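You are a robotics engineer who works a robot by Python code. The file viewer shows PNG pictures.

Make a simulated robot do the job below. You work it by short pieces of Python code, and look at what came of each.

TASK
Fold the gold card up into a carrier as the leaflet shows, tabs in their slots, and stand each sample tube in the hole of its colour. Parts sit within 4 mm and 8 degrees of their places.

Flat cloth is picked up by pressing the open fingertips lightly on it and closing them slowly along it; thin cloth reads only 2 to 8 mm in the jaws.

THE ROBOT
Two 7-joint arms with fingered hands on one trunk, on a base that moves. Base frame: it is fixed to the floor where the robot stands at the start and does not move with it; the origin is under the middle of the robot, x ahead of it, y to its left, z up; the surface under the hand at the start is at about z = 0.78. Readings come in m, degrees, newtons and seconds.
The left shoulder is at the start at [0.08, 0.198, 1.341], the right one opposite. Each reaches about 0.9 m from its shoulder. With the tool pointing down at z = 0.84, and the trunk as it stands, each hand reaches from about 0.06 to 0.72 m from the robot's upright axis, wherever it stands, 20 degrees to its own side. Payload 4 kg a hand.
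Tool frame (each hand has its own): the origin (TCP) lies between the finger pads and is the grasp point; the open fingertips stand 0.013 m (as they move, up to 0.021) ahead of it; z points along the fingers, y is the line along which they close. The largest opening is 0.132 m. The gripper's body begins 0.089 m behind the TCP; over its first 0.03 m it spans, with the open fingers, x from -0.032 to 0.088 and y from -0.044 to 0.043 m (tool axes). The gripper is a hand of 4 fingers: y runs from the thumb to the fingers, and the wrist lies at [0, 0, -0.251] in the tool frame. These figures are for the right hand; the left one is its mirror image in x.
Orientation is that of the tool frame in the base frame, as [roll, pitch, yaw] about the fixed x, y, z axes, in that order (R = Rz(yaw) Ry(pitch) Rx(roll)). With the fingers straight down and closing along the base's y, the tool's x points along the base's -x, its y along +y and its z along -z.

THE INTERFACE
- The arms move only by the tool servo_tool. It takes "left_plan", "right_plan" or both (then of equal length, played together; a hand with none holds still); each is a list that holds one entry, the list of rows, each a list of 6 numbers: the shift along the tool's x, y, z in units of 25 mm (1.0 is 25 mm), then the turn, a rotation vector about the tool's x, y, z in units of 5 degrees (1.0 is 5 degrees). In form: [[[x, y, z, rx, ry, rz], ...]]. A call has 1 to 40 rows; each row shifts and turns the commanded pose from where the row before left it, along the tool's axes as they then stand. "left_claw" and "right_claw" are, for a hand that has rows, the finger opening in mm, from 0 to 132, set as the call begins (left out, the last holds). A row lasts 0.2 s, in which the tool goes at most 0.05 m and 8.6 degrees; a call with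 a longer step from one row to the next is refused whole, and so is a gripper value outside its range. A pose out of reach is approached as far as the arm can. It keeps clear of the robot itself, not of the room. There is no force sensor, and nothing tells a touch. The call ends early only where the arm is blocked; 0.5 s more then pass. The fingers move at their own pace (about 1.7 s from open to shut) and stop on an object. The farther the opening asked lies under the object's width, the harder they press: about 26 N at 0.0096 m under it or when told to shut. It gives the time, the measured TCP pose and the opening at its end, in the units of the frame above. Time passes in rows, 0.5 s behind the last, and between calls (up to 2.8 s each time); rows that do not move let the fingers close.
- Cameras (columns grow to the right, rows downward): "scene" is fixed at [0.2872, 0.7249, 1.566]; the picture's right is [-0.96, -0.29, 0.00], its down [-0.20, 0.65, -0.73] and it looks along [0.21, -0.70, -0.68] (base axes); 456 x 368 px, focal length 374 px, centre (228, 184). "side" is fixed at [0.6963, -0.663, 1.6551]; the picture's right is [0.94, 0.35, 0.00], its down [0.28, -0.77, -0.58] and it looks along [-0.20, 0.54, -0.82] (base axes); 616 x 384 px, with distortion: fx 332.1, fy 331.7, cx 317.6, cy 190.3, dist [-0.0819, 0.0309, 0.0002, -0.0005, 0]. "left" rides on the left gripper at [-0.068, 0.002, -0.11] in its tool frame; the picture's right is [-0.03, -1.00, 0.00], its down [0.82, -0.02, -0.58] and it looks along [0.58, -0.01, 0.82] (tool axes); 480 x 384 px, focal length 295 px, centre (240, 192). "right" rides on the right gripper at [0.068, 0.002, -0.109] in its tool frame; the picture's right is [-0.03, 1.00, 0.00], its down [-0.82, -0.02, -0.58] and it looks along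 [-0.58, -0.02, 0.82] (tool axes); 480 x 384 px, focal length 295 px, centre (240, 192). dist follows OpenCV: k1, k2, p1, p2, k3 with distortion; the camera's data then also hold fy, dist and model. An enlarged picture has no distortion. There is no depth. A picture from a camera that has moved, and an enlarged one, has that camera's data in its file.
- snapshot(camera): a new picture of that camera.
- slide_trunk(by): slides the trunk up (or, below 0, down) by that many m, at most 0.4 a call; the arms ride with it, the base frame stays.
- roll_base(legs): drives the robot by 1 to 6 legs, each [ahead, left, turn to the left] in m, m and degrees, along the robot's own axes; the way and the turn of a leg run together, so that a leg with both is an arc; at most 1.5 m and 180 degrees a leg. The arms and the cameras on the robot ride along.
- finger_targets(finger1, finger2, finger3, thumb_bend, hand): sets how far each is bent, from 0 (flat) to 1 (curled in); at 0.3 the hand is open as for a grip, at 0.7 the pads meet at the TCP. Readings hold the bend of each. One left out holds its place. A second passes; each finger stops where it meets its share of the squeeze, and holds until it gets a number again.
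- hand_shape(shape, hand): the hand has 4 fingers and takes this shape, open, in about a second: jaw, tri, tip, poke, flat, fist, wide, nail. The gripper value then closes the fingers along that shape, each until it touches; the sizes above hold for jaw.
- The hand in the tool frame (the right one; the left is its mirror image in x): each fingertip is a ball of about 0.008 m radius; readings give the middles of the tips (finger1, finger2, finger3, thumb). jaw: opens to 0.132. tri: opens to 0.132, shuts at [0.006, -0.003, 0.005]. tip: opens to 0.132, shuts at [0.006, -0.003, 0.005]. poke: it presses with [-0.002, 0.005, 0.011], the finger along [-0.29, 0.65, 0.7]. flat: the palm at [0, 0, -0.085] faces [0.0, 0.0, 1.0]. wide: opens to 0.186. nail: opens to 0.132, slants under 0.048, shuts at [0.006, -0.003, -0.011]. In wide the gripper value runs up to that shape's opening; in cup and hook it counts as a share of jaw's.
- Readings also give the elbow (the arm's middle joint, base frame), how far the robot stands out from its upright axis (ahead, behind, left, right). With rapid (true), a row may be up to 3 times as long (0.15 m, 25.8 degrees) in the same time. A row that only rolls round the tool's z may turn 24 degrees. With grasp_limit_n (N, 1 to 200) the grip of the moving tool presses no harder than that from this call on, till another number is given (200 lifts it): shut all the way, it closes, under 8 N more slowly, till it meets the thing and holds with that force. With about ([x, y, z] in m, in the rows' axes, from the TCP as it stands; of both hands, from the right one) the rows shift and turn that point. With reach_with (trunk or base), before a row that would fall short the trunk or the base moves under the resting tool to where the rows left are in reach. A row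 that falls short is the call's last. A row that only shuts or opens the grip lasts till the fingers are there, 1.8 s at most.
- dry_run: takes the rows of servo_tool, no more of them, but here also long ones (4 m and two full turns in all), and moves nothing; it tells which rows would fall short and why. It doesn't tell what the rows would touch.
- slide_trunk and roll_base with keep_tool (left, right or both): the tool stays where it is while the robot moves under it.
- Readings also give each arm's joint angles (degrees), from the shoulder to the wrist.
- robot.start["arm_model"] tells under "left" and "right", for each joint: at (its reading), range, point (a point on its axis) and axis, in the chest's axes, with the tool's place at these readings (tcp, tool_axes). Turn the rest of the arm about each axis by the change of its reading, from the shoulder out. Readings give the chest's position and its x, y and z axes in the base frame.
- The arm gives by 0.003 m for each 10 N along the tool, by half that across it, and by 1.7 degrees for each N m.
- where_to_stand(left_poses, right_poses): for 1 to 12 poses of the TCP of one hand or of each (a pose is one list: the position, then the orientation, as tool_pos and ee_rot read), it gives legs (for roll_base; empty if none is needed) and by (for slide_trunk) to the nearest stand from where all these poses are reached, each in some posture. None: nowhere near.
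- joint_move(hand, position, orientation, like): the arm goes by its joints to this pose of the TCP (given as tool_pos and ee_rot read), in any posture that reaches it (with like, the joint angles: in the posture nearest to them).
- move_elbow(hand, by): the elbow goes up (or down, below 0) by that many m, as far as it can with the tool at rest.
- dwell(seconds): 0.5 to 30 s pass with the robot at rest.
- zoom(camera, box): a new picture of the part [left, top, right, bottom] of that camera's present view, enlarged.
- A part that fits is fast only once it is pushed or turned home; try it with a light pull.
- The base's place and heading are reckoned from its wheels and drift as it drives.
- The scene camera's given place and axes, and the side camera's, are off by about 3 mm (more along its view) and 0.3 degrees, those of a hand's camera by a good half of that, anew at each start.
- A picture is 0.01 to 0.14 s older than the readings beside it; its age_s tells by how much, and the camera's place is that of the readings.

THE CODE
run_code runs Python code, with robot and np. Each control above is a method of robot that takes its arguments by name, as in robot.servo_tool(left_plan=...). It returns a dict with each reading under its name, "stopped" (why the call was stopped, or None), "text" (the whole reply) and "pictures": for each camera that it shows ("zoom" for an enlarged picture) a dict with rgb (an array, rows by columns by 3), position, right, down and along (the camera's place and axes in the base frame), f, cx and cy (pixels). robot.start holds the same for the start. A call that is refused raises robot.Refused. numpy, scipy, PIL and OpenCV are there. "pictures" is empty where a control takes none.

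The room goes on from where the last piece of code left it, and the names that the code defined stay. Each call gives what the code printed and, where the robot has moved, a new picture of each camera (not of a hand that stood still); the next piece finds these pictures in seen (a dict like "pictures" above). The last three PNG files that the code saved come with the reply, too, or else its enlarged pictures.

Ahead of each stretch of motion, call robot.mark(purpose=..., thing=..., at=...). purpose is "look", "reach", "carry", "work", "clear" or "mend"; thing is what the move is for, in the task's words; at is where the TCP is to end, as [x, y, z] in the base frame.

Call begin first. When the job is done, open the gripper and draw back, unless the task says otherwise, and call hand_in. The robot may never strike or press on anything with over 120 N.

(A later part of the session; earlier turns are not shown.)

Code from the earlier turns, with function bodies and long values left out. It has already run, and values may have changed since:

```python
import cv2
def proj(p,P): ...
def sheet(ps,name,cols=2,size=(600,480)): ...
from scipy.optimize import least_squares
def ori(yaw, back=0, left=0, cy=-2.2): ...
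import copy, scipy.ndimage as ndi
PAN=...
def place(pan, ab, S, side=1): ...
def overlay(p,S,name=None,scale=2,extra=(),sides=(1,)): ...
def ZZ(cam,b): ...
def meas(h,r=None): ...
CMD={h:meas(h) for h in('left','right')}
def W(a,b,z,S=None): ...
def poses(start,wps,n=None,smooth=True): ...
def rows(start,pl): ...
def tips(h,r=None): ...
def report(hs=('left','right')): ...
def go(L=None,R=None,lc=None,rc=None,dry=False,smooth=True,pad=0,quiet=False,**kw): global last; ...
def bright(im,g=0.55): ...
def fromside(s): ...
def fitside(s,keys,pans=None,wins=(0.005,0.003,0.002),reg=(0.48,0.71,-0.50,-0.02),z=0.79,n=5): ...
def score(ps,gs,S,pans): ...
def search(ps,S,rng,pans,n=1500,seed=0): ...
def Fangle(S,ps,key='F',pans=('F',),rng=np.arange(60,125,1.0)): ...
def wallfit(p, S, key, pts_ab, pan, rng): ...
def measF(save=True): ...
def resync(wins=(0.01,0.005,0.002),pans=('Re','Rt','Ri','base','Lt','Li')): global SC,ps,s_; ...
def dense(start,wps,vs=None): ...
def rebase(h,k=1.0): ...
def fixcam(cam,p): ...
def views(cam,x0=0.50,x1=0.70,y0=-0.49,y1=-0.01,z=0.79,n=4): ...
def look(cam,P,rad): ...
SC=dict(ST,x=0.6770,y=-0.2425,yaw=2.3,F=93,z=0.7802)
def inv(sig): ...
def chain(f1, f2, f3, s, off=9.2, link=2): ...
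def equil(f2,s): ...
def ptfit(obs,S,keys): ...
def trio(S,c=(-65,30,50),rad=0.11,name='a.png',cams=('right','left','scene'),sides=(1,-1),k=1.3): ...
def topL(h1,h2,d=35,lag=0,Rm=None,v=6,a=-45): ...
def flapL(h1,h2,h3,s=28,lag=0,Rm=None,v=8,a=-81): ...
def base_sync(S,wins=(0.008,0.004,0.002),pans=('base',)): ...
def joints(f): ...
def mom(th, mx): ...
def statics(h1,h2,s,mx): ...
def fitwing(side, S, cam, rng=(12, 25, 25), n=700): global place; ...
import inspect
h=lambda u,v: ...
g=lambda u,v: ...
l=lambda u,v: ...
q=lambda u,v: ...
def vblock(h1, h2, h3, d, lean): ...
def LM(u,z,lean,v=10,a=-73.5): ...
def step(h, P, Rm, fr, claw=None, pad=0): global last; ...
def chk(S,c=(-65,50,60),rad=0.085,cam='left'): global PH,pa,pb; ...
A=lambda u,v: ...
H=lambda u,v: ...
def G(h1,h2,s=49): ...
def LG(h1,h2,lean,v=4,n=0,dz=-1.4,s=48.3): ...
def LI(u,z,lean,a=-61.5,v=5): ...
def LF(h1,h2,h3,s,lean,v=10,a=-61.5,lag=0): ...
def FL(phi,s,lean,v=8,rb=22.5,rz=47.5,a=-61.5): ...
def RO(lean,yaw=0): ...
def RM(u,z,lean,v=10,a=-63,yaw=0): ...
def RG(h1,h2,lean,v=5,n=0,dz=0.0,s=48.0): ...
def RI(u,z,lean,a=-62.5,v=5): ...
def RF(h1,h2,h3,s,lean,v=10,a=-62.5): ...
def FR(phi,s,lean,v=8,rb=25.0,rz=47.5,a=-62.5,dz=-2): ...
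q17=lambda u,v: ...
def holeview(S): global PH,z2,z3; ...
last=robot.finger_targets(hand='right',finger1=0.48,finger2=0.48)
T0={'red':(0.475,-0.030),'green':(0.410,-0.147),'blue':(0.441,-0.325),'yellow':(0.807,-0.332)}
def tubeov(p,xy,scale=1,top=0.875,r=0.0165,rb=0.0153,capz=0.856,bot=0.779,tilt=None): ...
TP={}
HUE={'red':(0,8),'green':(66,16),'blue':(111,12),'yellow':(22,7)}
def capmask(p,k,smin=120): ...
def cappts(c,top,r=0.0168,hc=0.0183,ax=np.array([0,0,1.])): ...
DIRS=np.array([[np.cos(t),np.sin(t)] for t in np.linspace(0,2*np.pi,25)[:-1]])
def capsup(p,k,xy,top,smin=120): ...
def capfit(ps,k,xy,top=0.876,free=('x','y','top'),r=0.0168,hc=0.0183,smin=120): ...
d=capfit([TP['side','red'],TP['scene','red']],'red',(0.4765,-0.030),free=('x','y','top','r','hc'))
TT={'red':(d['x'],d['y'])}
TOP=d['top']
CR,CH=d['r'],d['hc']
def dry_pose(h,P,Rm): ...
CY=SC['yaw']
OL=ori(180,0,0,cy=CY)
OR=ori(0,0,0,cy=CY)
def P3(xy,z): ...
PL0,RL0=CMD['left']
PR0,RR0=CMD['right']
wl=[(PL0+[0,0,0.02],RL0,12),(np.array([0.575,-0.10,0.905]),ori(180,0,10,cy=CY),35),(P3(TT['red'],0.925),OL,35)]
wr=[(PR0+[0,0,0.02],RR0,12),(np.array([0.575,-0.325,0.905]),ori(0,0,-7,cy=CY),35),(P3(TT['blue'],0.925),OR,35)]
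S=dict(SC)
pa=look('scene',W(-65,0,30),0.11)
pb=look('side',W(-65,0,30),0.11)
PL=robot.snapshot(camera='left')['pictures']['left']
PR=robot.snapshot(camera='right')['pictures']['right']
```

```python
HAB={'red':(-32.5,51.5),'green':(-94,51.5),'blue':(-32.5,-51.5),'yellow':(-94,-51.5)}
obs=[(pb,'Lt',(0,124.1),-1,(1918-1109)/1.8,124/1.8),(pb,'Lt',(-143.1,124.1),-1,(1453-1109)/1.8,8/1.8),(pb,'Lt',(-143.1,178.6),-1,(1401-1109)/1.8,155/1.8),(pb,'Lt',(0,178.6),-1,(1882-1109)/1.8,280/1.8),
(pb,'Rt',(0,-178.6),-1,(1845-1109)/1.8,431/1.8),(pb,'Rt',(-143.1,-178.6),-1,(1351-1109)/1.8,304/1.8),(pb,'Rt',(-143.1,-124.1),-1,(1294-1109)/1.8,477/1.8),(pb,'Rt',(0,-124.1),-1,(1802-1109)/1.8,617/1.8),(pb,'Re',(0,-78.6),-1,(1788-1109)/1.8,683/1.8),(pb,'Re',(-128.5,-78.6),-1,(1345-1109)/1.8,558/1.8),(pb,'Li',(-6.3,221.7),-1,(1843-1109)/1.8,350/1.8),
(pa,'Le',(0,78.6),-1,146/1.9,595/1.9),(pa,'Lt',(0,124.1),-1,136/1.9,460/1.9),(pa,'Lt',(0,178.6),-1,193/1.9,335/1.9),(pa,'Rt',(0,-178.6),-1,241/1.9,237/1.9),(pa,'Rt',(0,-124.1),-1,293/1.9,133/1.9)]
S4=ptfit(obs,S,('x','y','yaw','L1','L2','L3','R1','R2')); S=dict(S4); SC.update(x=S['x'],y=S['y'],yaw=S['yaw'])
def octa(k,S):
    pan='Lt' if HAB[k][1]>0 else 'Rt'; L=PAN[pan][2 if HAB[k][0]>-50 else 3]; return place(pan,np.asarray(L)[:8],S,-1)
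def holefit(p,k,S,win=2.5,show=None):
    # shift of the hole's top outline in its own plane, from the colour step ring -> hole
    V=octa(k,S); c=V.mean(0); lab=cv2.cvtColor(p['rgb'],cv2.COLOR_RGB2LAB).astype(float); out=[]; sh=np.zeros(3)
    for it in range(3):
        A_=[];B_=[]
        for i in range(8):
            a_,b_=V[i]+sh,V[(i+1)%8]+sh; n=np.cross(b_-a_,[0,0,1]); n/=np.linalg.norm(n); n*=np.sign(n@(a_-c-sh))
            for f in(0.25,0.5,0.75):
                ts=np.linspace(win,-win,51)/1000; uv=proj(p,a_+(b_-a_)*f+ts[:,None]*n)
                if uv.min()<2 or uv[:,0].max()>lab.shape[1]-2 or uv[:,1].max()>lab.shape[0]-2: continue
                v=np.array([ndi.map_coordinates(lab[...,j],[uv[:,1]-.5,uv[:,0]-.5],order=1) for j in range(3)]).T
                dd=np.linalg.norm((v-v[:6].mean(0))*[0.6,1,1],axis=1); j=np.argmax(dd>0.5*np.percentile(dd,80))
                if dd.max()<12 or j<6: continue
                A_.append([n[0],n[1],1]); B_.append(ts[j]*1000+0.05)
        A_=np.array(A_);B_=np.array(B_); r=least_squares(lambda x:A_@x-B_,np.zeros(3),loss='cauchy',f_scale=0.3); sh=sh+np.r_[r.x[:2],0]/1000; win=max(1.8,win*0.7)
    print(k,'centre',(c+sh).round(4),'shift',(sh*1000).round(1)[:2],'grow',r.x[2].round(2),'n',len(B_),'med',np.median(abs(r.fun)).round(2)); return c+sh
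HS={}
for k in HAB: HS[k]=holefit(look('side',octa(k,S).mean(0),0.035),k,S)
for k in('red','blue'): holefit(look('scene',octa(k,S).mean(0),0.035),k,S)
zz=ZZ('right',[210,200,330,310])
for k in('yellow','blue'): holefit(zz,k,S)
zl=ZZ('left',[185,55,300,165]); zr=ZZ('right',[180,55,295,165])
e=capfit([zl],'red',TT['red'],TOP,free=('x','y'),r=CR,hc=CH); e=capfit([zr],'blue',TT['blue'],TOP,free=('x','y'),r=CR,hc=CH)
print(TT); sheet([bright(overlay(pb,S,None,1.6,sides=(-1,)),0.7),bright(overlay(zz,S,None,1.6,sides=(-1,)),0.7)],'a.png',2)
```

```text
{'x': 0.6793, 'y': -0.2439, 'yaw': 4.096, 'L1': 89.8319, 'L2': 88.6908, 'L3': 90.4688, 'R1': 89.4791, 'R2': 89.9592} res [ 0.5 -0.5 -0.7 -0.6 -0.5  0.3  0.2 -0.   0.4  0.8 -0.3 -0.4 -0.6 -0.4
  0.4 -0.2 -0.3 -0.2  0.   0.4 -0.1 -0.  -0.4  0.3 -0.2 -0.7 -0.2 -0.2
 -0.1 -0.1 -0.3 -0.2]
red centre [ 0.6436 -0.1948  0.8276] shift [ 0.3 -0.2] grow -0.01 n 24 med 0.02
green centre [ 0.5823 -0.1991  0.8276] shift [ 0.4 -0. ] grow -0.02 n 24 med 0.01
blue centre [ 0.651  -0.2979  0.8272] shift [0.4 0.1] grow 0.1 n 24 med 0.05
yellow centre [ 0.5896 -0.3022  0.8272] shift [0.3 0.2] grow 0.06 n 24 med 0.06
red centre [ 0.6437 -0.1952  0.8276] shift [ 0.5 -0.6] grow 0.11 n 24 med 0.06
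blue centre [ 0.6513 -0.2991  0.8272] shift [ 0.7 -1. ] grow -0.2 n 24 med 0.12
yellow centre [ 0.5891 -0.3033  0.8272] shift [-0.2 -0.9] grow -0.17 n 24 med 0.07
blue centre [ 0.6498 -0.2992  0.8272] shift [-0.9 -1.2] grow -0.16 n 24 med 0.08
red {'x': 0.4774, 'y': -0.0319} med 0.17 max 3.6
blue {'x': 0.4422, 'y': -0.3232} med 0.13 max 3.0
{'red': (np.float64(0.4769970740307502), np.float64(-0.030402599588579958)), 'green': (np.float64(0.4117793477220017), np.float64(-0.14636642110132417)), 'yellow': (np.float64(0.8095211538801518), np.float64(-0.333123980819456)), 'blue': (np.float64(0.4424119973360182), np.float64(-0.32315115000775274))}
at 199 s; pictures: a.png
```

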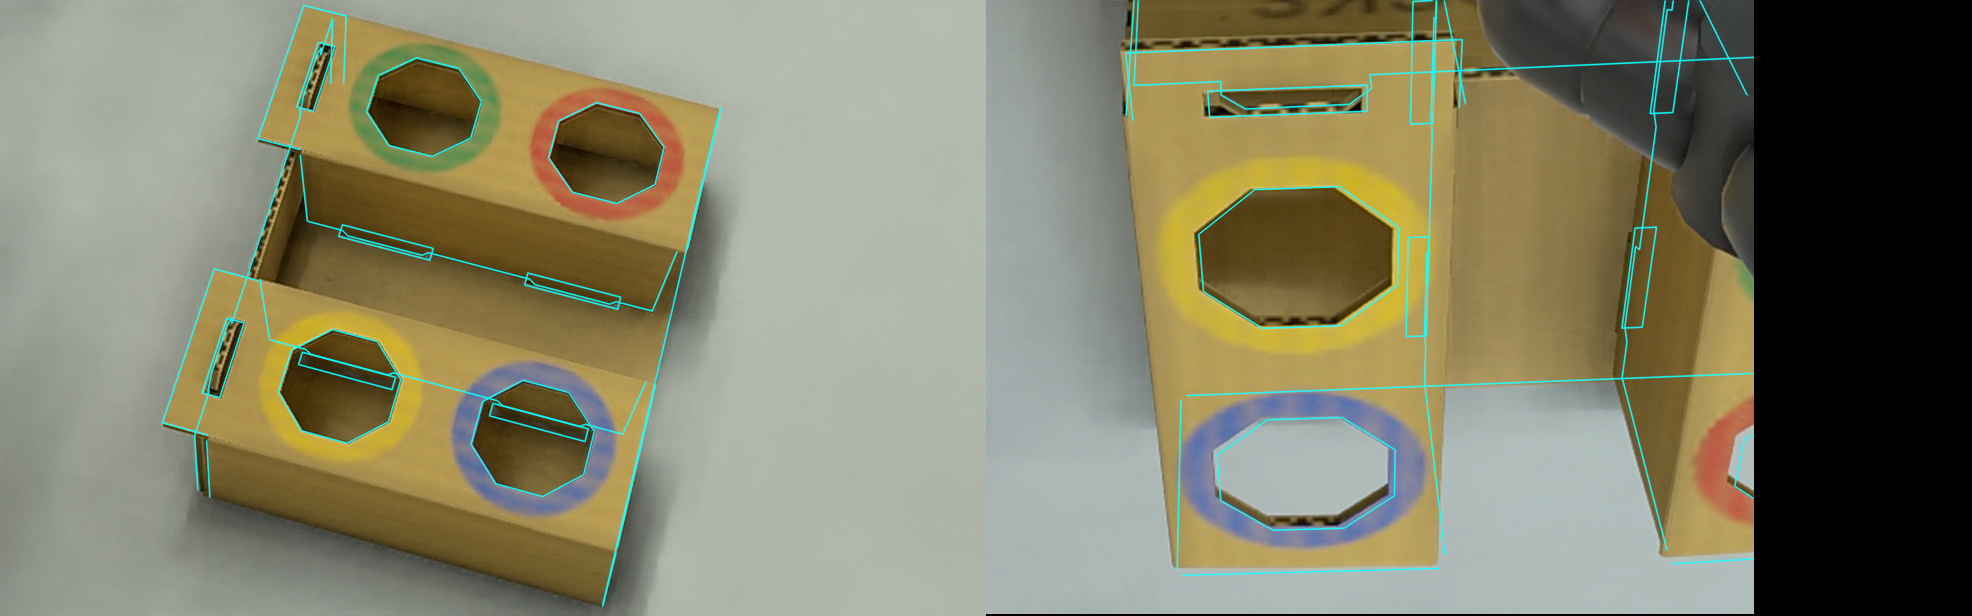

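```python
import inspect
report(['left','right']) if False else None
print(TT,HS,TOP,CR,CH)
print(CMD)
```

```text
{'red': (np.float64(0.4769970740307502), np.float64(-0.030402599588579958)), 'green': (np.float64(0.4117793477220017), np.float64(-0.14636642110132417)), 'yellow': (np.float64(0.8095211538801518), np.float64(-0.333123980819456)), 'blue': (np.float64(0.4424119973360182), np.float64(-0.32315115000775274))} {'red': array([ 0.64355519, -0.1948397 ,  0.82759808]), 'green': array([ 0.58227339, -0.19907746,  0.82759808]), 'blue': array([ 0.65104894, -0.29792423,  0.8271637 ]), 'yellow': array([ 0.58958061, -0.30222834,  0.8271637 ])} 0.8781761193541249 0.016528258736393544 0.019203106025278124
{'left': (array([ 0.47699707, -0.0304026 ,  0.925     ]), array([[ 9.99073525e-01,  4.30359248e-02, -1.45421575e-18],
       [ 4.30359248e-02, -9.99073525e-01,  2.72507811e-17],
       [-2.80105887e-19, -2.72881175e-17, -1.00000000e+00]])), 'right': (array([ 0.442412  , -0.32315115,  0.925     ]), array([[-9.99073525e-01, -4.30359248e-02,  1.15477546e-18],
       [-4.30359248e-02,  9.99073525e-01, -1.38561433e-17],
       [-5.57393645e-19, -1.38930028e-17, -1.00000000e+00]]))}
at 199 s; pictures: none, as the robot has not moved
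```

```python
print(last['text'])
ps=[robot.snapshot(camera=c)['pictures'][c] for c in('scene','side','left','right')]
from PIL import Image
a=np.zeros((768,1096,3),np.uint8)
a[:368,:456]=ps[0]['rgb']; a[:384,480:1096]=ps[1]['rgb']; a[384:,:480]=ps[2]['rgb']; a[384:,480:960]=ps[3]['rgb']
Image.fromarray(a).resize((1644,1152)).save('all.png')
ZG=0.873
go(L=[(P3(TT['red'],ZG),OL,20)],R=[(P3(TT['blue'],ZG),OR,20)],dry=True)
go(L=[(P3(TT['red'],ZG),OL,20),(P3(TT['red'],0.95),OL,30),(P3(HS['red'],0.95),OL,35),(P3(HS['red'],0.875),OL,20)],dry=True)
go(R=[(P3(TT['blue'],ZG),OR,20),(P3(TT['blue'],0.95),OR,30),(P3(HS['blue'],0.95),OR,35),(P3(HS['blue'],0.875),OR,20)],dry=True)
```

```text
time_s: 199.3
left_tool_pos: [0.4779, -0.0334, 0.927]
left_ee_rot: [-179.5, 0.4, 2.6]
left_width: 0.0497
left_shape: jaw
left_bend: [0.55, 0.55, 0.55, 0.55]
left_fingertips: [[-0.0173, 0.0335, 0.0048], [0.0177, 0.0321, 0.0044], [0.0187, -0.0317, 0.0044], [-0.0194, -0.033, 0.0053]]
left_joint angles: [3.6, -33.3, 77.1, 74.2, 104.5, 164.6, 13.8]
left_elbow: [0.1906, -0.0535, 1.0679]
right_tool_pos: [0.4429, -0.3215, 0.9268]
right_ee_rot: [-179.9, 0.4, -177.7]
right_width: 0.0494
right_shape: jaw
right_bend: [0.55, 0.56, 0.55, 0.55]
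right_fingertips: [[0.0177, 0.0333, 0.0048], [-0.0187, 0.0323, 0.0043], [-0.0183, -0.0325, 0.0054], [0.0175, -0.0336, 0.0057]]
right_joint angles: [-23.5, -35.4, 76.2, 77.8, 104.7, 165.0, 35.9]
right_elbow: [0.1802, -0.4321, 1.0614]
left joints allow a turn about the tool's z of: [200.0, -150.0]
right joints allow a turn about the tool's z of: [130.0, -220.0]
trunk travel left (down, up): [-0.714, 0.126]
robot x, y, heading: [0.0641, -0.2585, -0.3]
stands out: [0.471, 0.275, 0.289, 0.31]
chest position: [0.0636, -0.2542, 1.3046]
chest axes: [[1.0, -0.001, -0.0014], [0.001, 1.0, -0.0003], [0.0014, 0.0003, 1.0]]
3 every row is in reach
left fingertips at the last pose, as now bent (base frame): [[0.461, -0.066, 0.87], [0.497, -0.063, 0.87], [0.494, 0.001, 0.871], [0.457, 0.0, 0.871]]
right fingertips at the last pose, as now bent (base frame): [[0.423, -0.29, 0.868], [0.459, -0.29, 0.868], [0.461, -0.354, 0.868], [0.426, -0.356, 0.868]]
18 every row is in reach
left fingertips at the last pose, as now bent (base frame): [[0.627, -0.23, 0.87], [0.663, -0.227, 0.87], [0.661, -0.163, 0.87], [0.624, -0.164, 0.871]]
17 every row is in reach
right fingertips at the last pose, as now bent (base frame): [[0.631, -0.265, 0.871], [0.667, -0.265, 0.871], [0.67, -0.329, 0.871], [0.634, -0.331, 0.871]]
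at 199 s; pictures: scene, side, all.png
```

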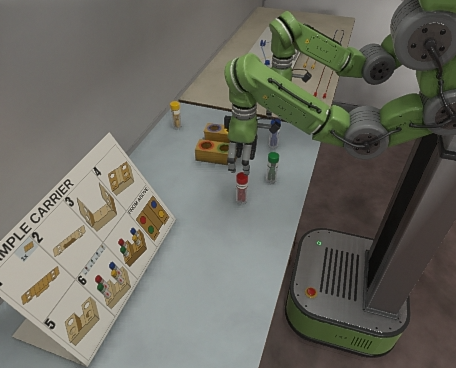

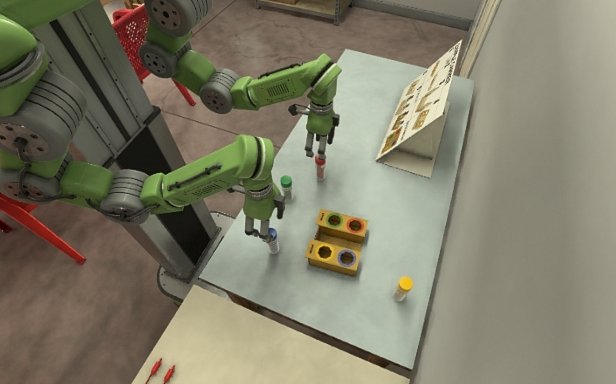

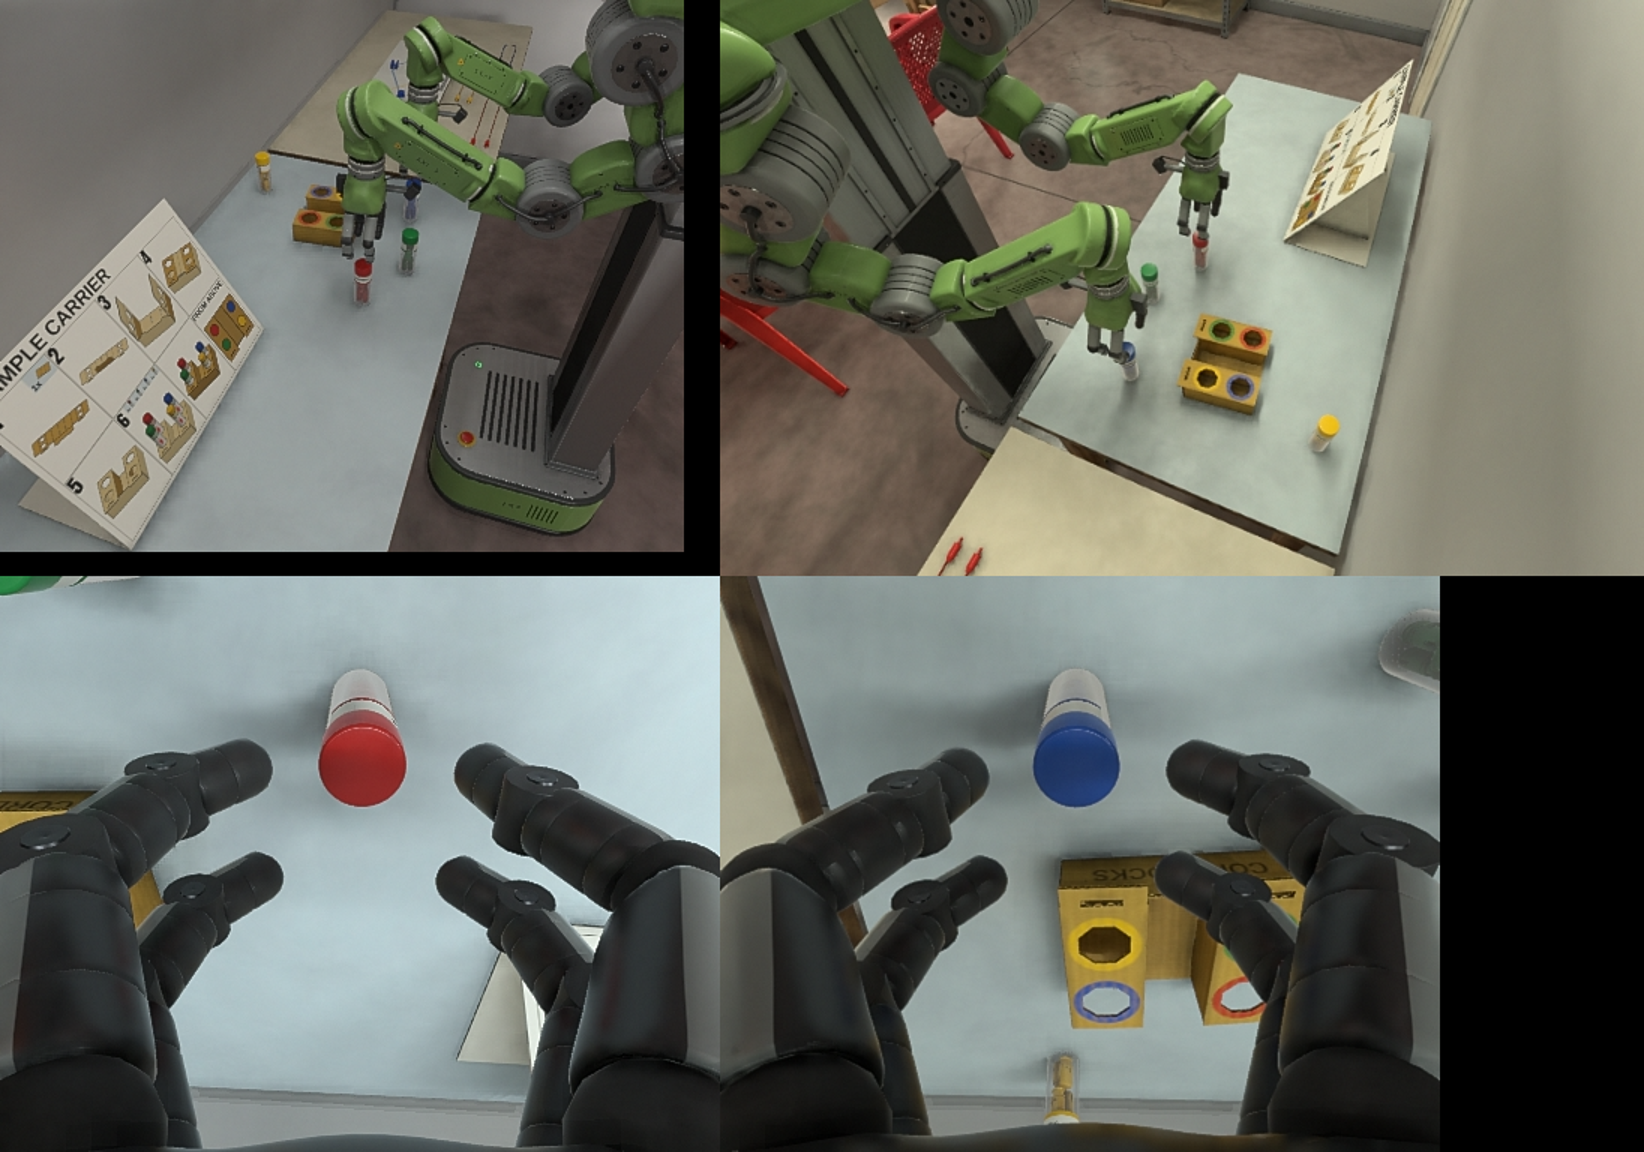

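```python
GL=np.array([0.4766,-0.0290,0.8715]); GR=np.array([0.4419,-0.3248,0.8715])
robot.mark(purpose='reach',thing='red and blue sample tubes',at=GL.tolist())
go(L=[(GL,OL,20,4)],R=[(GR,OR,20,4)],lc=44,rc=44)
pl_=robot.snapshot(camera='left')['pictures']['left']; pr_=robot.snapshot(camera='right')['pictures']['right']
for h,p,k in(('left',pl_,'red'),('right',pr_,'blue')):
    d=capfit([p],k,TT[k],TOP,free=('x','y'),r=CR,hc=CH); print(h,'tips mid',tips(h).mean(0).round(4))
```

```text
rows 6 t 200.7
left pos [ 0.4771 -0.0319  0.8722] err mm [ 0.5 -2.9  0.7] rot err [0.5 0.5 0. ] w 0.0448 q [4.0, -26.0, 57.0, 84.0, 113.0, 156.0, 22.0]
    tips(card mm) [[-205.7, 195.9, 89.7], [-168.9, 195.5, 89.3], [-167.7, 254.8, 90.1], [-205.7, 255.9, 90.9]]
right pos [ 0.4426 -0.3229  0.8729] err mm [0.7 1.9 1.4] rot err [ 0.  -0.3 -0.2] w 0.0433 q [-23.0, -27.0, 55.0, 88.0, 113.0, 156.0, 44.0]
    tips(card mm) [[-258.1, -31.7, 90.6], [-222.4, -32.9, 91.2], [-224.6, -92.8, 90.1], [-260.0, -91.1, 88.9]]
red {'x': 0.4782, 'y': -0.0318} med 0.3 max 2.2
left tips mid [ 0.4767 -0.0323  0.8675]
blue {'x': 0.4425, 'y': -0.323} med 0.35 max 2.2
right tips mid [ 0.4431 -0.3231  0.8677]
at 201 s; pictures: scene, right, left, side
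```

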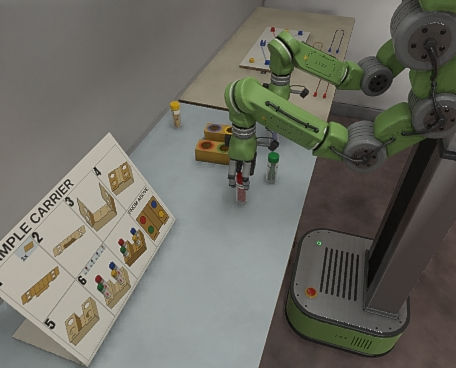

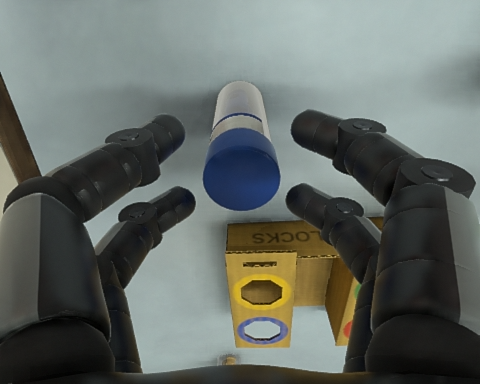

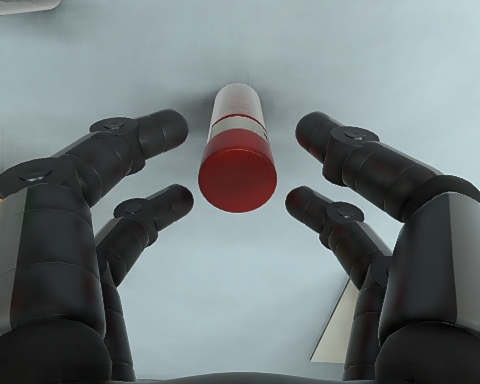

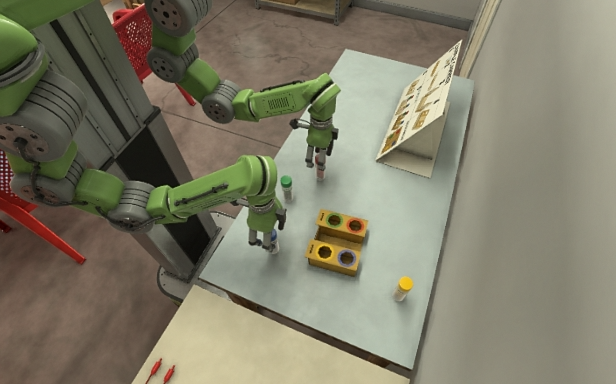

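```python
last=robot.servo_tool(left_plan=[[[0]*6]],right_plan=[[[0]*6]],left_claw=0,right_claw=0,grasp_limit_n=20)
print(last['time_s'],last['stopped']); report()
for h in('left','right'): print(h,last[h+'_fingertips'],last[h+'_bend'])
pl_=robot.snapshot(camera='left')['pictures']['left']; pr_=robot.snapshot(camera='right')['pictures']['right']
sheet([look('side',P3(TT['red'],0.84),0.07),look('side',P3(TT['blue'],0.84),0.07),look('scene',P3(TT['red'],0.84),0.07)],'g.png',3)
```

```text
203.0 None
left pos [ 0.4772 -0.0317  0.8726] err mm [ 0.6 -2.7  1.1] rot err [ 0.5  0.5 -0.1] w 0.0086 q [4.0, -26.0, 57.0, 84.0, 113.0, 155.0, 22.0]
    tips(card mm) [[-204.8, 213.3, 90.3], [-168.9, 213.6, 91.2], [-168.8, 236.2, 90.1], [-205.8, 237.2, 91.3]]
right pos [ 0.4423 -0.323   0.873 ] err mm [0.4 1.8 1.5] rot err [ 0.  -0.3 -0.2] w 0.0062 q [-23.0, -27.0, 55.0, 88.0, 113.0, 156.0, 44.0]
    tips(card mm) [[-259.4, -51.5, 91.6], [-223.5, -49.0, 91.7], [-225.2, -75.4, 90.7], [-262.6, -65.3, 92.6]]
left [[-0.0179, 0.0134, 0.0048], [0.018, 0.012, 0.0036], [0.0174, -0.0106, 0.0049], [-0.0196, -0.0105, 0.0041]] [0.67, 0.68, 0.69, 0.68]
right [[0.0177, 0.0099, 0.0038], [-0.0181, 0.0135, 0.0039], [-0.0173, -0.0129, 0.0049], [0.0204, -0.004, 0.0028]] [0.7, 0.67, 0.68, 0.72]
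at 203 s; pictures: scene, right, left, side, g.png
```

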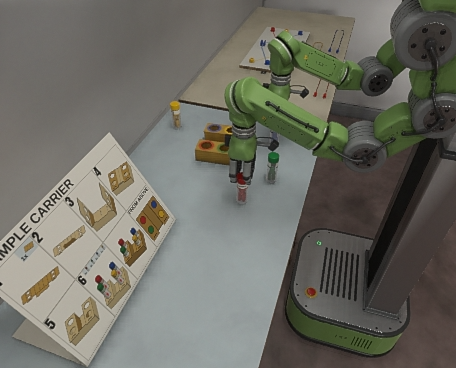

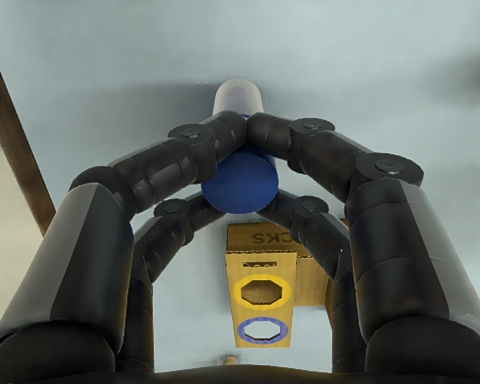

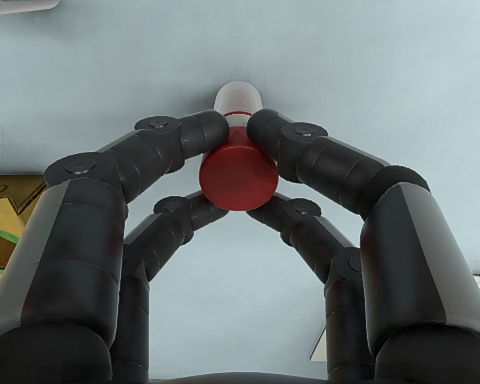

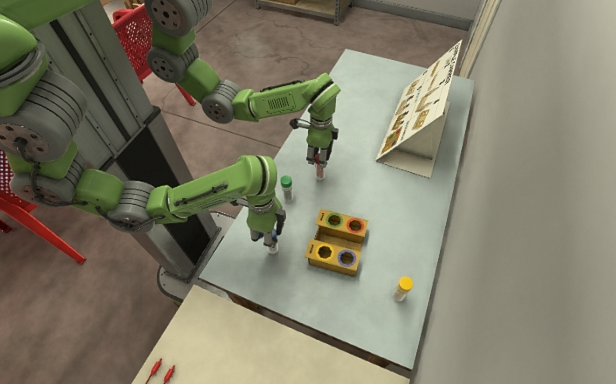

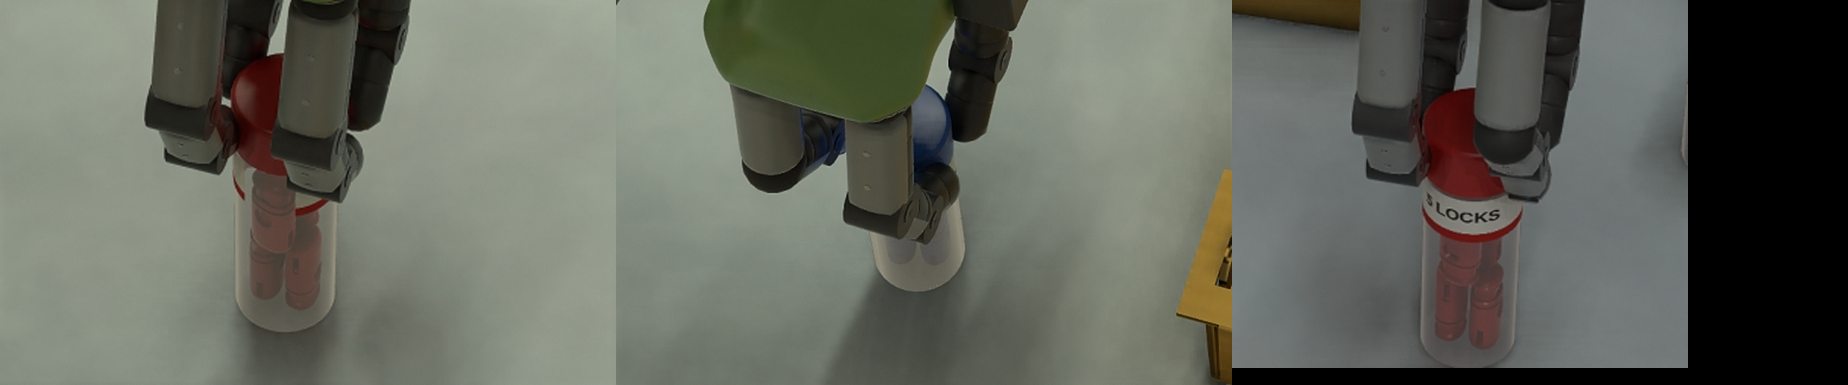

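```python
zl=ZZ('left',[165,65,315,225]); zr=ZZ('right',[165,65,315,225])
sheet([bright(zl['rgb']) if callable(bright) else zl, bright(zr['rgb'])],'g.png',2)
```

```text
at 203 s; pictures: g.png
```

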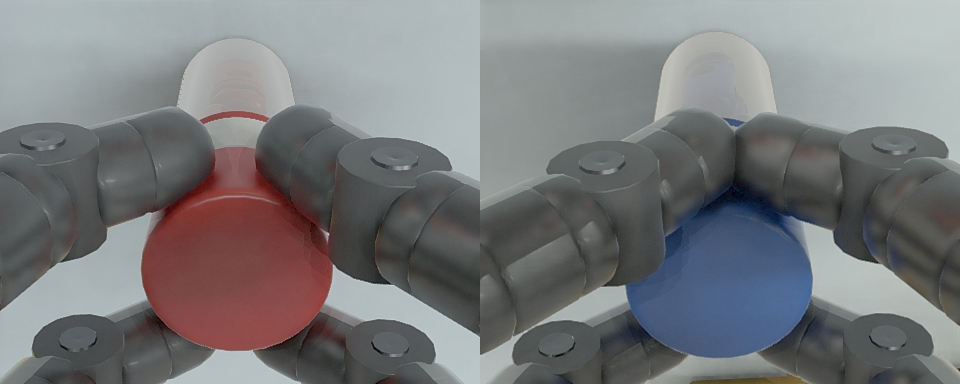

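```python
robot.mark(purpose='carry',thing='red and blue sample tubes',at=P3(HS['red'],0.93).tolist())
go(L=[(GL+[0,0,0.014],OL,6)],R=[(GR+[0,0,0.014],OR,6)])
for h in('left','right'): print(h,last[h+'_fingertips'],last[h+'_bend'])
zl2=ZZ('left',[165,65,315,225]); zr2=ZZ('right',[165,65,315,225])
sheet([bright(zl['rgb']),bright(zr['rgb']),bright(zl2['rgb']),bright(zr2['rgb'])],'g.png',2)
```

```text
rows 3 t 204.1
left pos [ 0.4765 -0.0313  0.8881] err mm [-0.1 -2.3  2.6] rot err [ 0.5  0.5 -0.1] w 0.0086 q [4.0, -28.0, 62.0, 82.0, 110.0, 159.0, 19.0]
    tips(card mm) [[-205.5, 213.7, 105.8], [-169.5, 214.0, 106.7], [-169.5, 236.7, 105.6], [-206.4, 237.6, 106.8]]
right pos [ 0.4408 -0.3239  0.8866] err mm [-1.1  0.9  1.1] rot err [ 0.  -0.3 -0.2] w 0.0062 q [-23.0, -29.0, 60.0, 86.0, 110.0, 159.0, 41.0]
    tips(card mm) [[-261.0, -52.3, 105.2], [-225.1, -49.8, 105.3], [-226.7, -76.2, 104.3], [-264.1, -66.1, 106.2]]
left [[-0.0179, 0.0134, 0.0048], [0.018, 0.012, 0.0036], [0.0174, -0.0106, 0.0049], [-0.0196, -0.0105, 0.0041]] [0.67, 0.68, 0.69, 0.68]
right [[0.0177, 0.0099, 0.0038], [-0.0181, 0.0135, 0.0039], [-0.0173, -0.0129, 0.0049], [0.0204, -0.004, 0.0028]] [0.7, 0.67, 0.68, 0.72]
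at 204 s; pictures: scene, right, left, side, g.png
```

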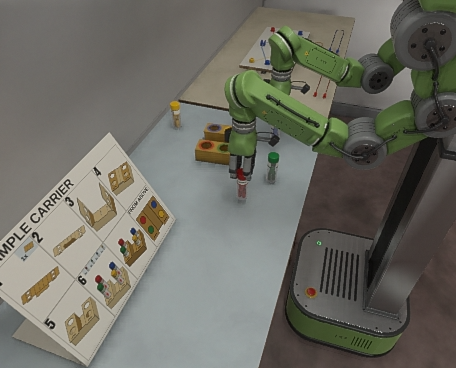

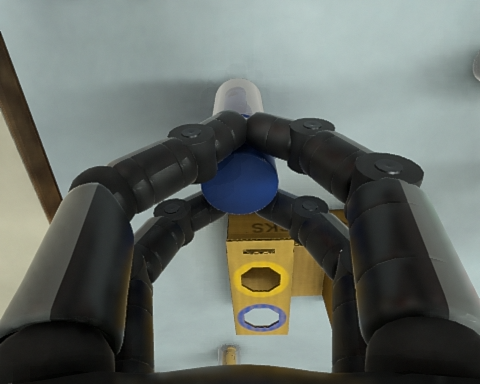

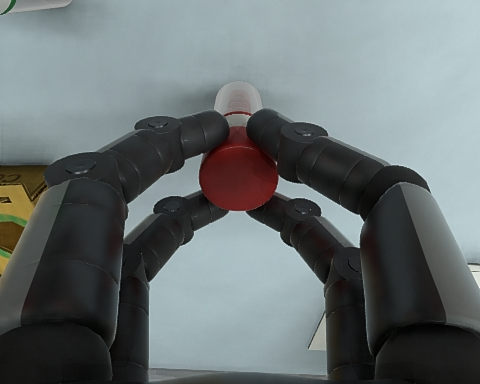

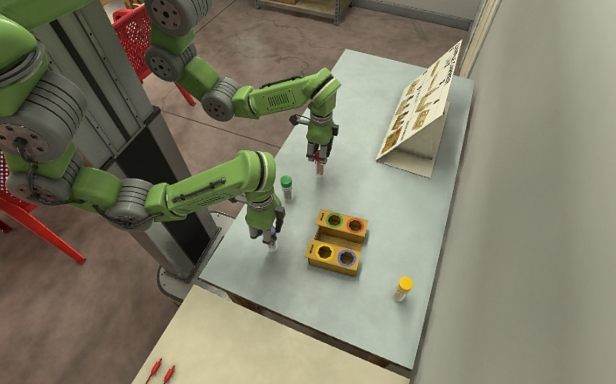

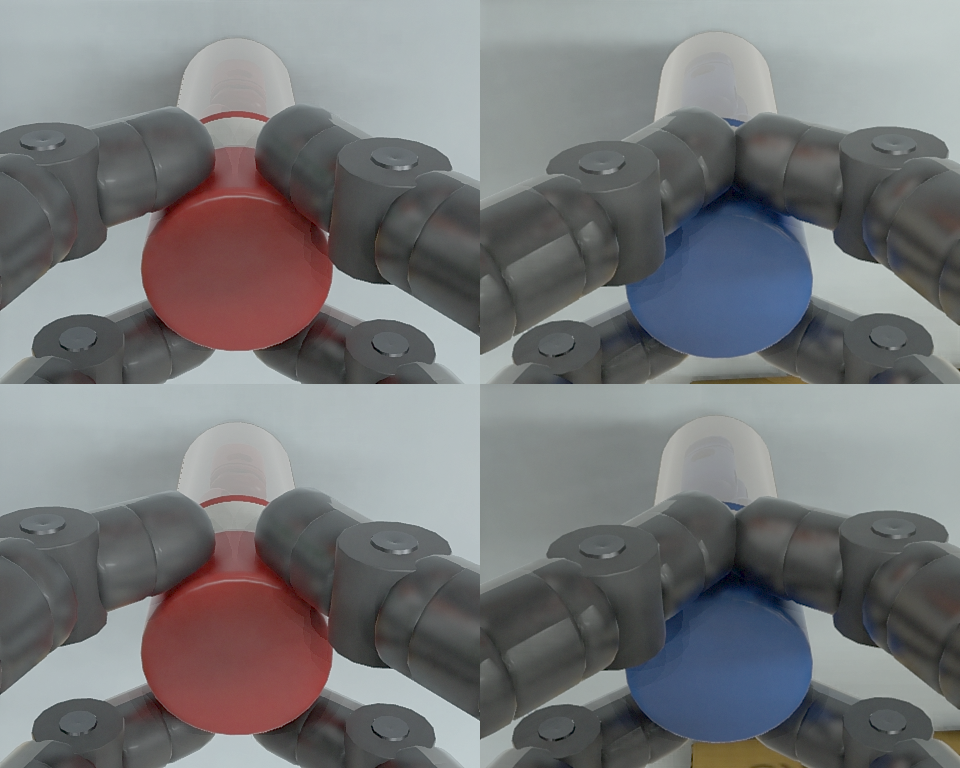

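```python
LEN=TOP-0.779
def tubepts(B,T,rb=0.0163,rr=0.004,n=72):
    B=np.asarray(B,float);T=np.asarray(T,float); a=(T-B); Ln=np.linalg.norm(a); a/=Ln; u=np.cross(a,[0,1,0]); u/=np.linalg.norm(u); v=np.cross(a,u)
    th=np.linspace(0,2*np.pi,n,endpoint=False); ring=np.cos(th)[:,None]*u+np.sin(th)[:,None]*v
    prof=[(rr*(1-np.cos(t)),rb-rr+rr*np.sin(t)) for t in np.linspace(0,np.pi/2,7)]+[(Ln-CH,CR),(Ln-0.0008,CR),(Ln,CR-0.0008)]
    return np.concatenate([B+a*h+ring*r for h,r in prof])
def silh(p,B,T,**k):
    uv=proj(p,tubepts(B,T,**k)); h=cv2.convexHull(uv.astype(np.float32),returnPoints=False)[:,0]; return uv[h]
def silov(p,B,T,scale=2,g=0.7,**k):
    im=cv2.resize(bright(p['rgb'],g),None,fx=scale,fy=scale,interpolation=cv2.INTER_CUBIC)
    q=silh(p,B,T,**k); q=np.r_[q,q[:1]]; c=np.r_[0,np.cumsum(np.linalg.norm(np.diff(q,axis=0),axis=1))]; s=np.arange(0,c[-1],6)
    for x,y in zip(np.interp(s,c,q[:,0]),np.interp(s,c,q[:,1])): cv2.circle(im,(int((x*scale-.5)*16),int((y*scale-.5)*16)),14,(255,0,255),-1,cv2.LINE_AA,4)
    return im
g1=look('side',P3(TT['green'],0.80),0.03); g2=look('scene',P3(TT['green'],0.80),0.03)
y1=look('side',P3(TT['yellow'],0.80),0.03)
B=P3(TT['green'],0.779);T=P3(TT['green'],TOP)
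sheet([silov(g1,B,T,1.5),silov(g2,B,T,1.5),silov(y1,P3(TT['yellow'],0.779),P3(TT['yellow'],TOP),1.5)],'g.png',2)
ims=[]
for h,p in(('left',zl2),('right',zr2)):
    P,Rm=meas(h); T=P+Rm@[0,0,-0.0056]; ims.append(silov(p,T+Rm@[0,0,LEN],T,2))
sheet(ims,'h.png',2)
```

```text
at 204 s; pictures: g.png, h.png
```

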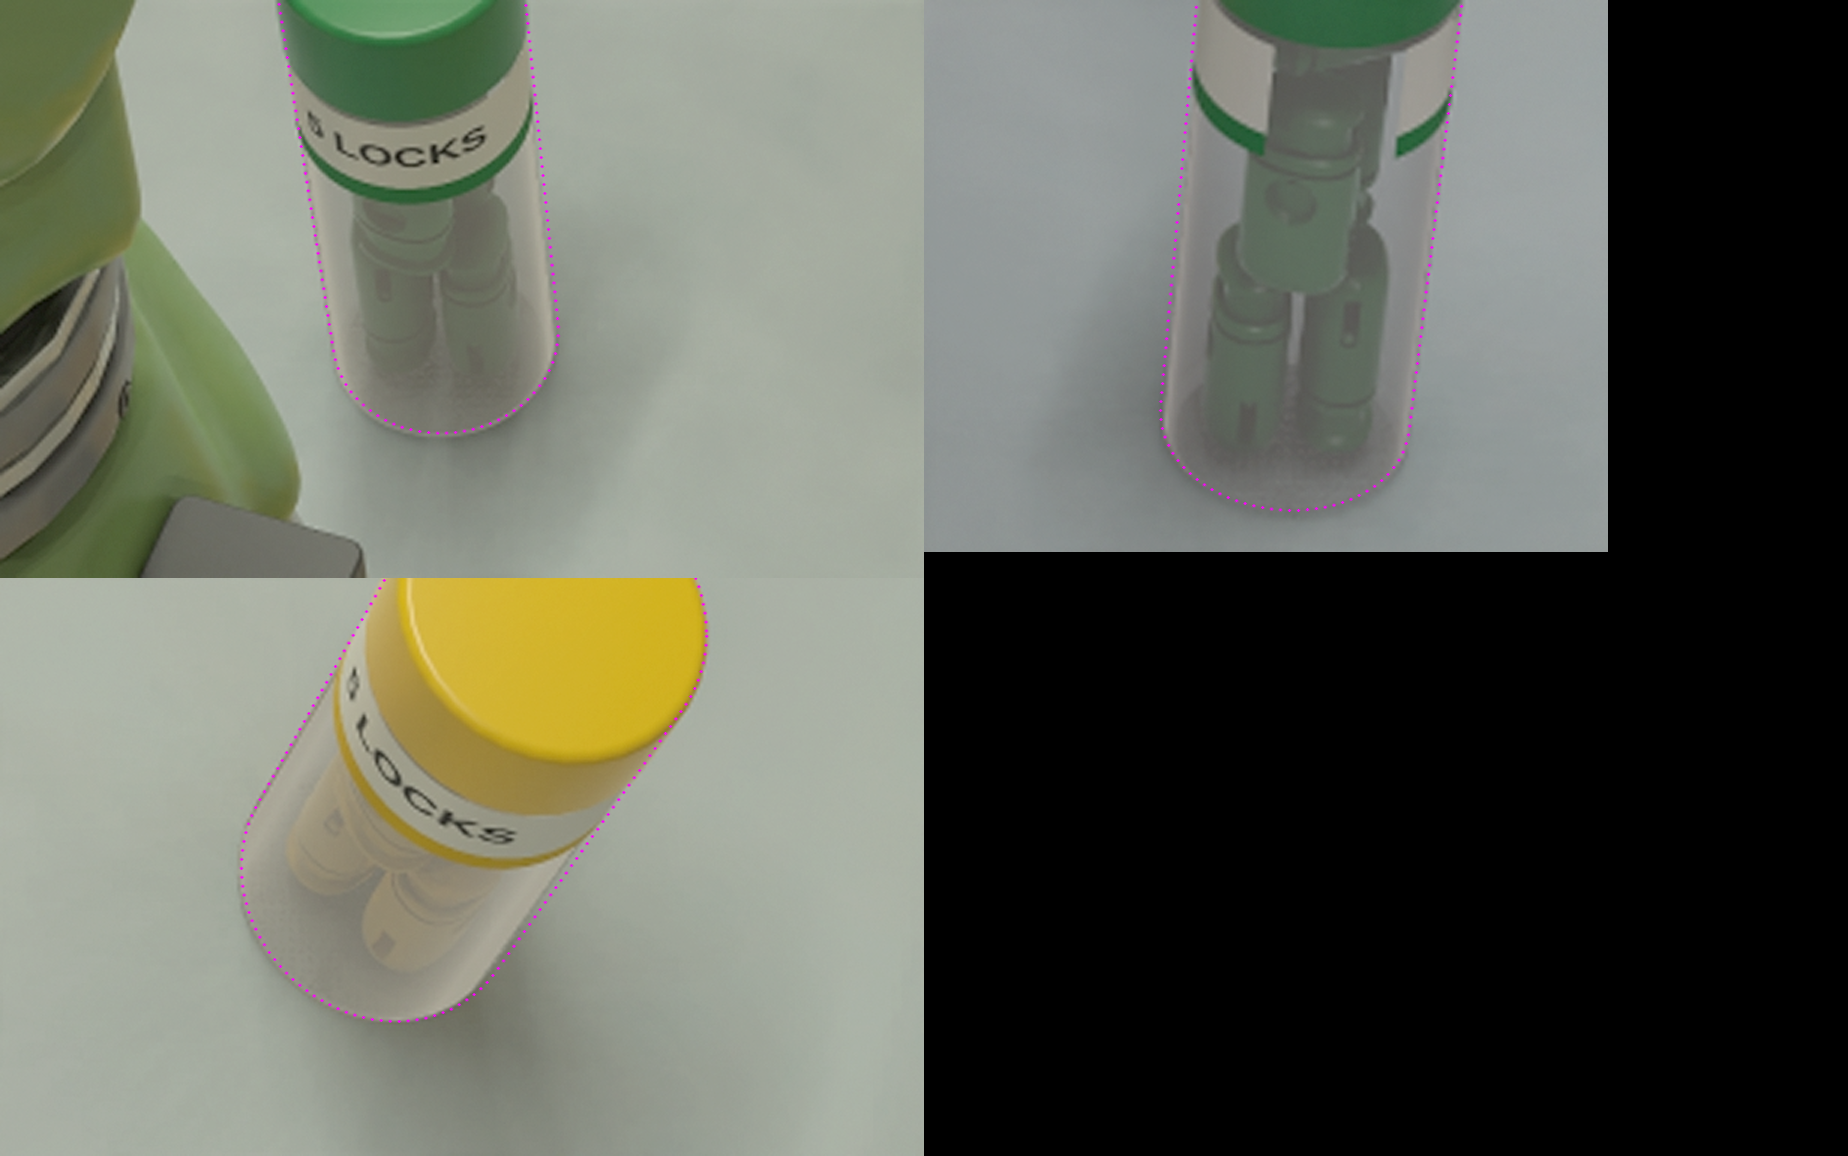

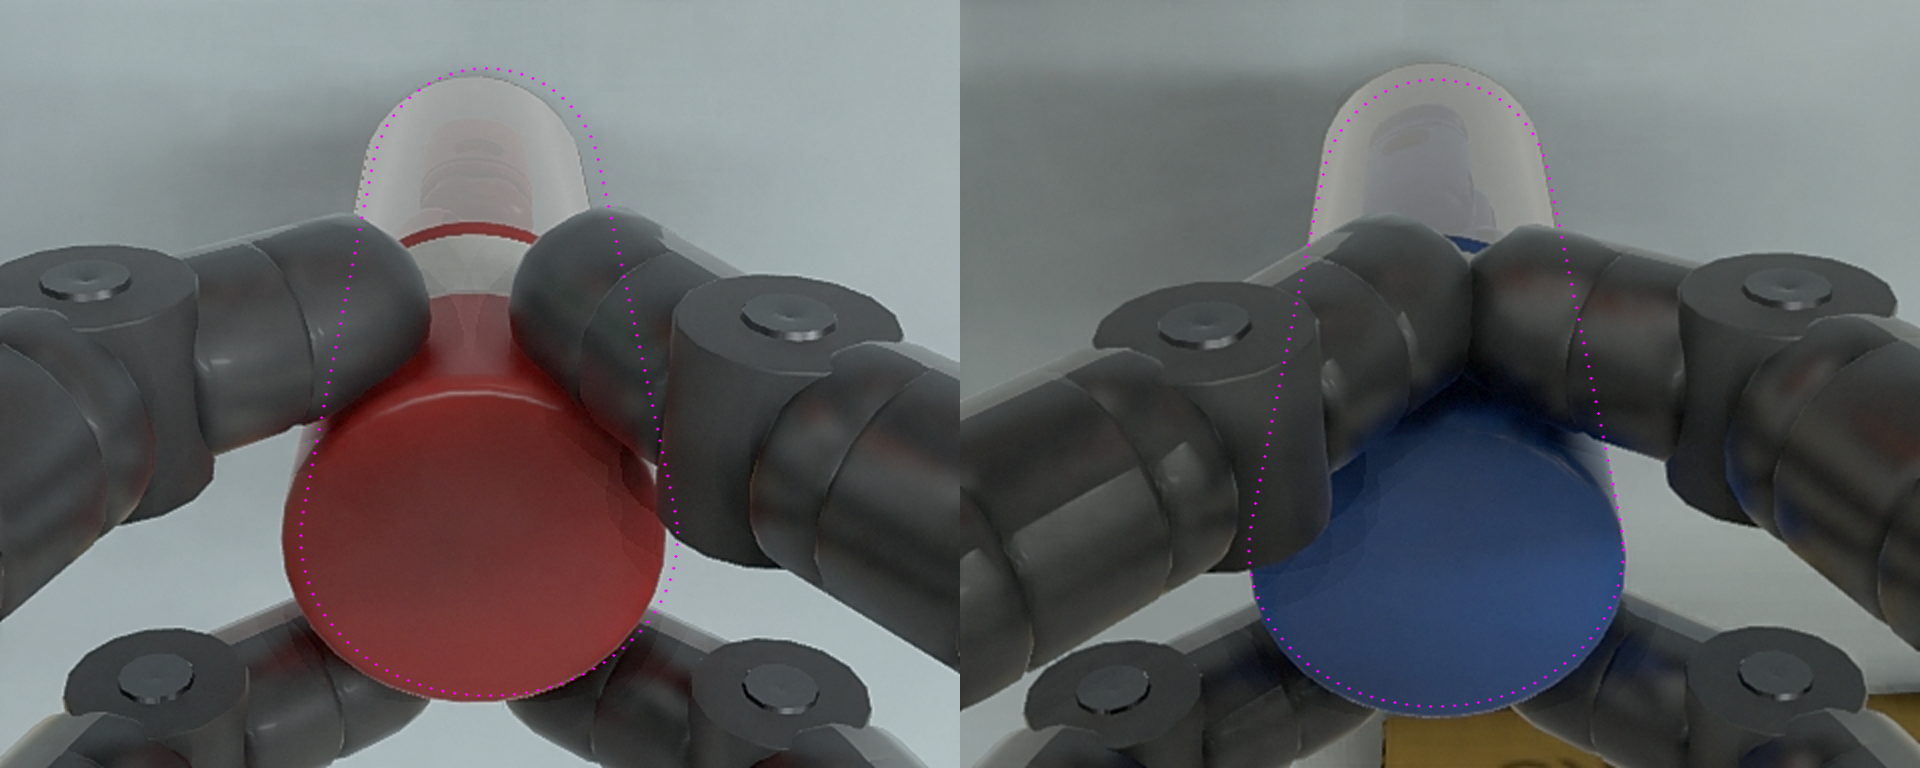

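```python
RB,RR=0.0161,0.003
def siledges(p,B,T,win,keep=None,step_=5):
    q=silh(p,B,T,rb=RB,rr=RR); q=np.r_[q,q[:1]]; c=np.r_[0,np.cumsum(np.linalg.norm(np.diff(q,axis=0),axis=1))]; s=np.arange(0,c[-1],step_)
    f=lambda s:np.c_[np.interp(s%c[-1],c,q[:,0]),np.interp(s%c[-1],c,q[:,1])]
    U=f(s); t=f(s+4)-f(s-4); n=np.c_[t[:,1],-t[:,0]]; n/=np.linalg.norm(n,axis=1)[:,None]; n*=np.sign(((U-q.mean(0))*n).sum(1))[:,None]; t/=np.linalg.norm(t,axis=1)[:,None]
    lab=ndi.gaussian_filter(cv2.cvtColor(p['rgb'],cv2.COLOR_RGB2LAB).astype(float),(0.8,0.8,0)); ts=np.arange(-win,win+.01,0.25); out=[]
    for u,nn,tt in zip(U,n,t):
        if keep is not None and not keep(u): continue
        if u.min()<win+3 or u[0]>lab.shape[1]-win-3 or u[1]>lab.shape[0]-win-3: continue
        v=0
        for o in(-2,0,2):
            uv=u+o*tt+ts[:,None]*nn; v=v+np.array([ndi.map_coordinates(lab[...,j],[uv[:,1]-.5,uv[:,0]-.5],order=1) for j in range(3)]).T/3
        g=np.linalg.norm(np.gradient(v,axis=0),axis=1)*4; j=np.argmax(g)
        if g[j]>2.0 and 0<j<len(ts)-1: out.append(np.r_[u+ts[j]*nn,nn])
    return np.array(out)
def tubefit(ps,B,T,keeps=None,wins=(2.5,1.2,0.8),prior=0.05,ax=None):
    B=np.array(B,float);T=np.array(T,float); keeps=keeps or [None]*len(ps); ax=np.eye(3)[:2] if ax is None else ax; x=np.zeros(4)
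    mk=lambda x:(B+x[:2]@ax/1000,T+x[2:]@ax/1000)
    for w in wins:
        sc=[((B+T)/2-p['position'])@p['along']/p['f']*1000 for p in ps]
        E=[siledges(p,*mk(x),w/s_,k) for p,k,s_ in zip(ps,keeps,sc)]
        def f(x):
            P=tubepts(*mk(x),rb=RB,rr=RR)
            return np.concatenate([((proj(p,P)@e[:,2:].T).max(0)-(e[:,:2]*e[:,2:]).sum(1))*s_ for p,e,s_ in zip(ps,E,sc) if len(e)]+[prior*x])
        r=least_squares(f,x,loss='cauchy',f_scale=0.25); x=r.x
    print('fit dB',x[:2].round(1),'dT',x[2:].round(1),'n',[len(e) for e in E],'med',np.median(abs(r.fun)).round(2)); return mk(x)
INH={}
def inhand(h,p,zt,r=None):
    P,Rm=meas(h,r); T=P+Rm@[0,0,zt]; B=T+Rm@[0,0,LEN]
    B,T=tubefit([p],B,T,[lambda u:u[1]<98 or u[1]>290],ax=Rm.T[:2])
    INH[h]=((B-P)@Rm,(T-P)@Rm); print(h,'in tool mm',(np.array(INH[h])*1000).round(1).tolist()); return silov(p,B,T,2,rb=RB,rr=RR)
sheet([inhand('left',zl2,-0.0056),inhand('right',zr2,-0.0052)],'h.png',2)
```

```text
fit dB [1.3 1.9] dT [0.9 1.3] n [85] med 0.06
left in tool mm [[1.3, 1.9, 93.6], [0.9, 1.3, -5.6]]
fit dB [ 2.3 -0.6] dT [-2.5  0.1] n [89] med 0.06
right in tool mm [[2.3, -0.6, 94.0], [-2.5, 0.1, -5.2]]
at 204 s; pictures: h.png
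```

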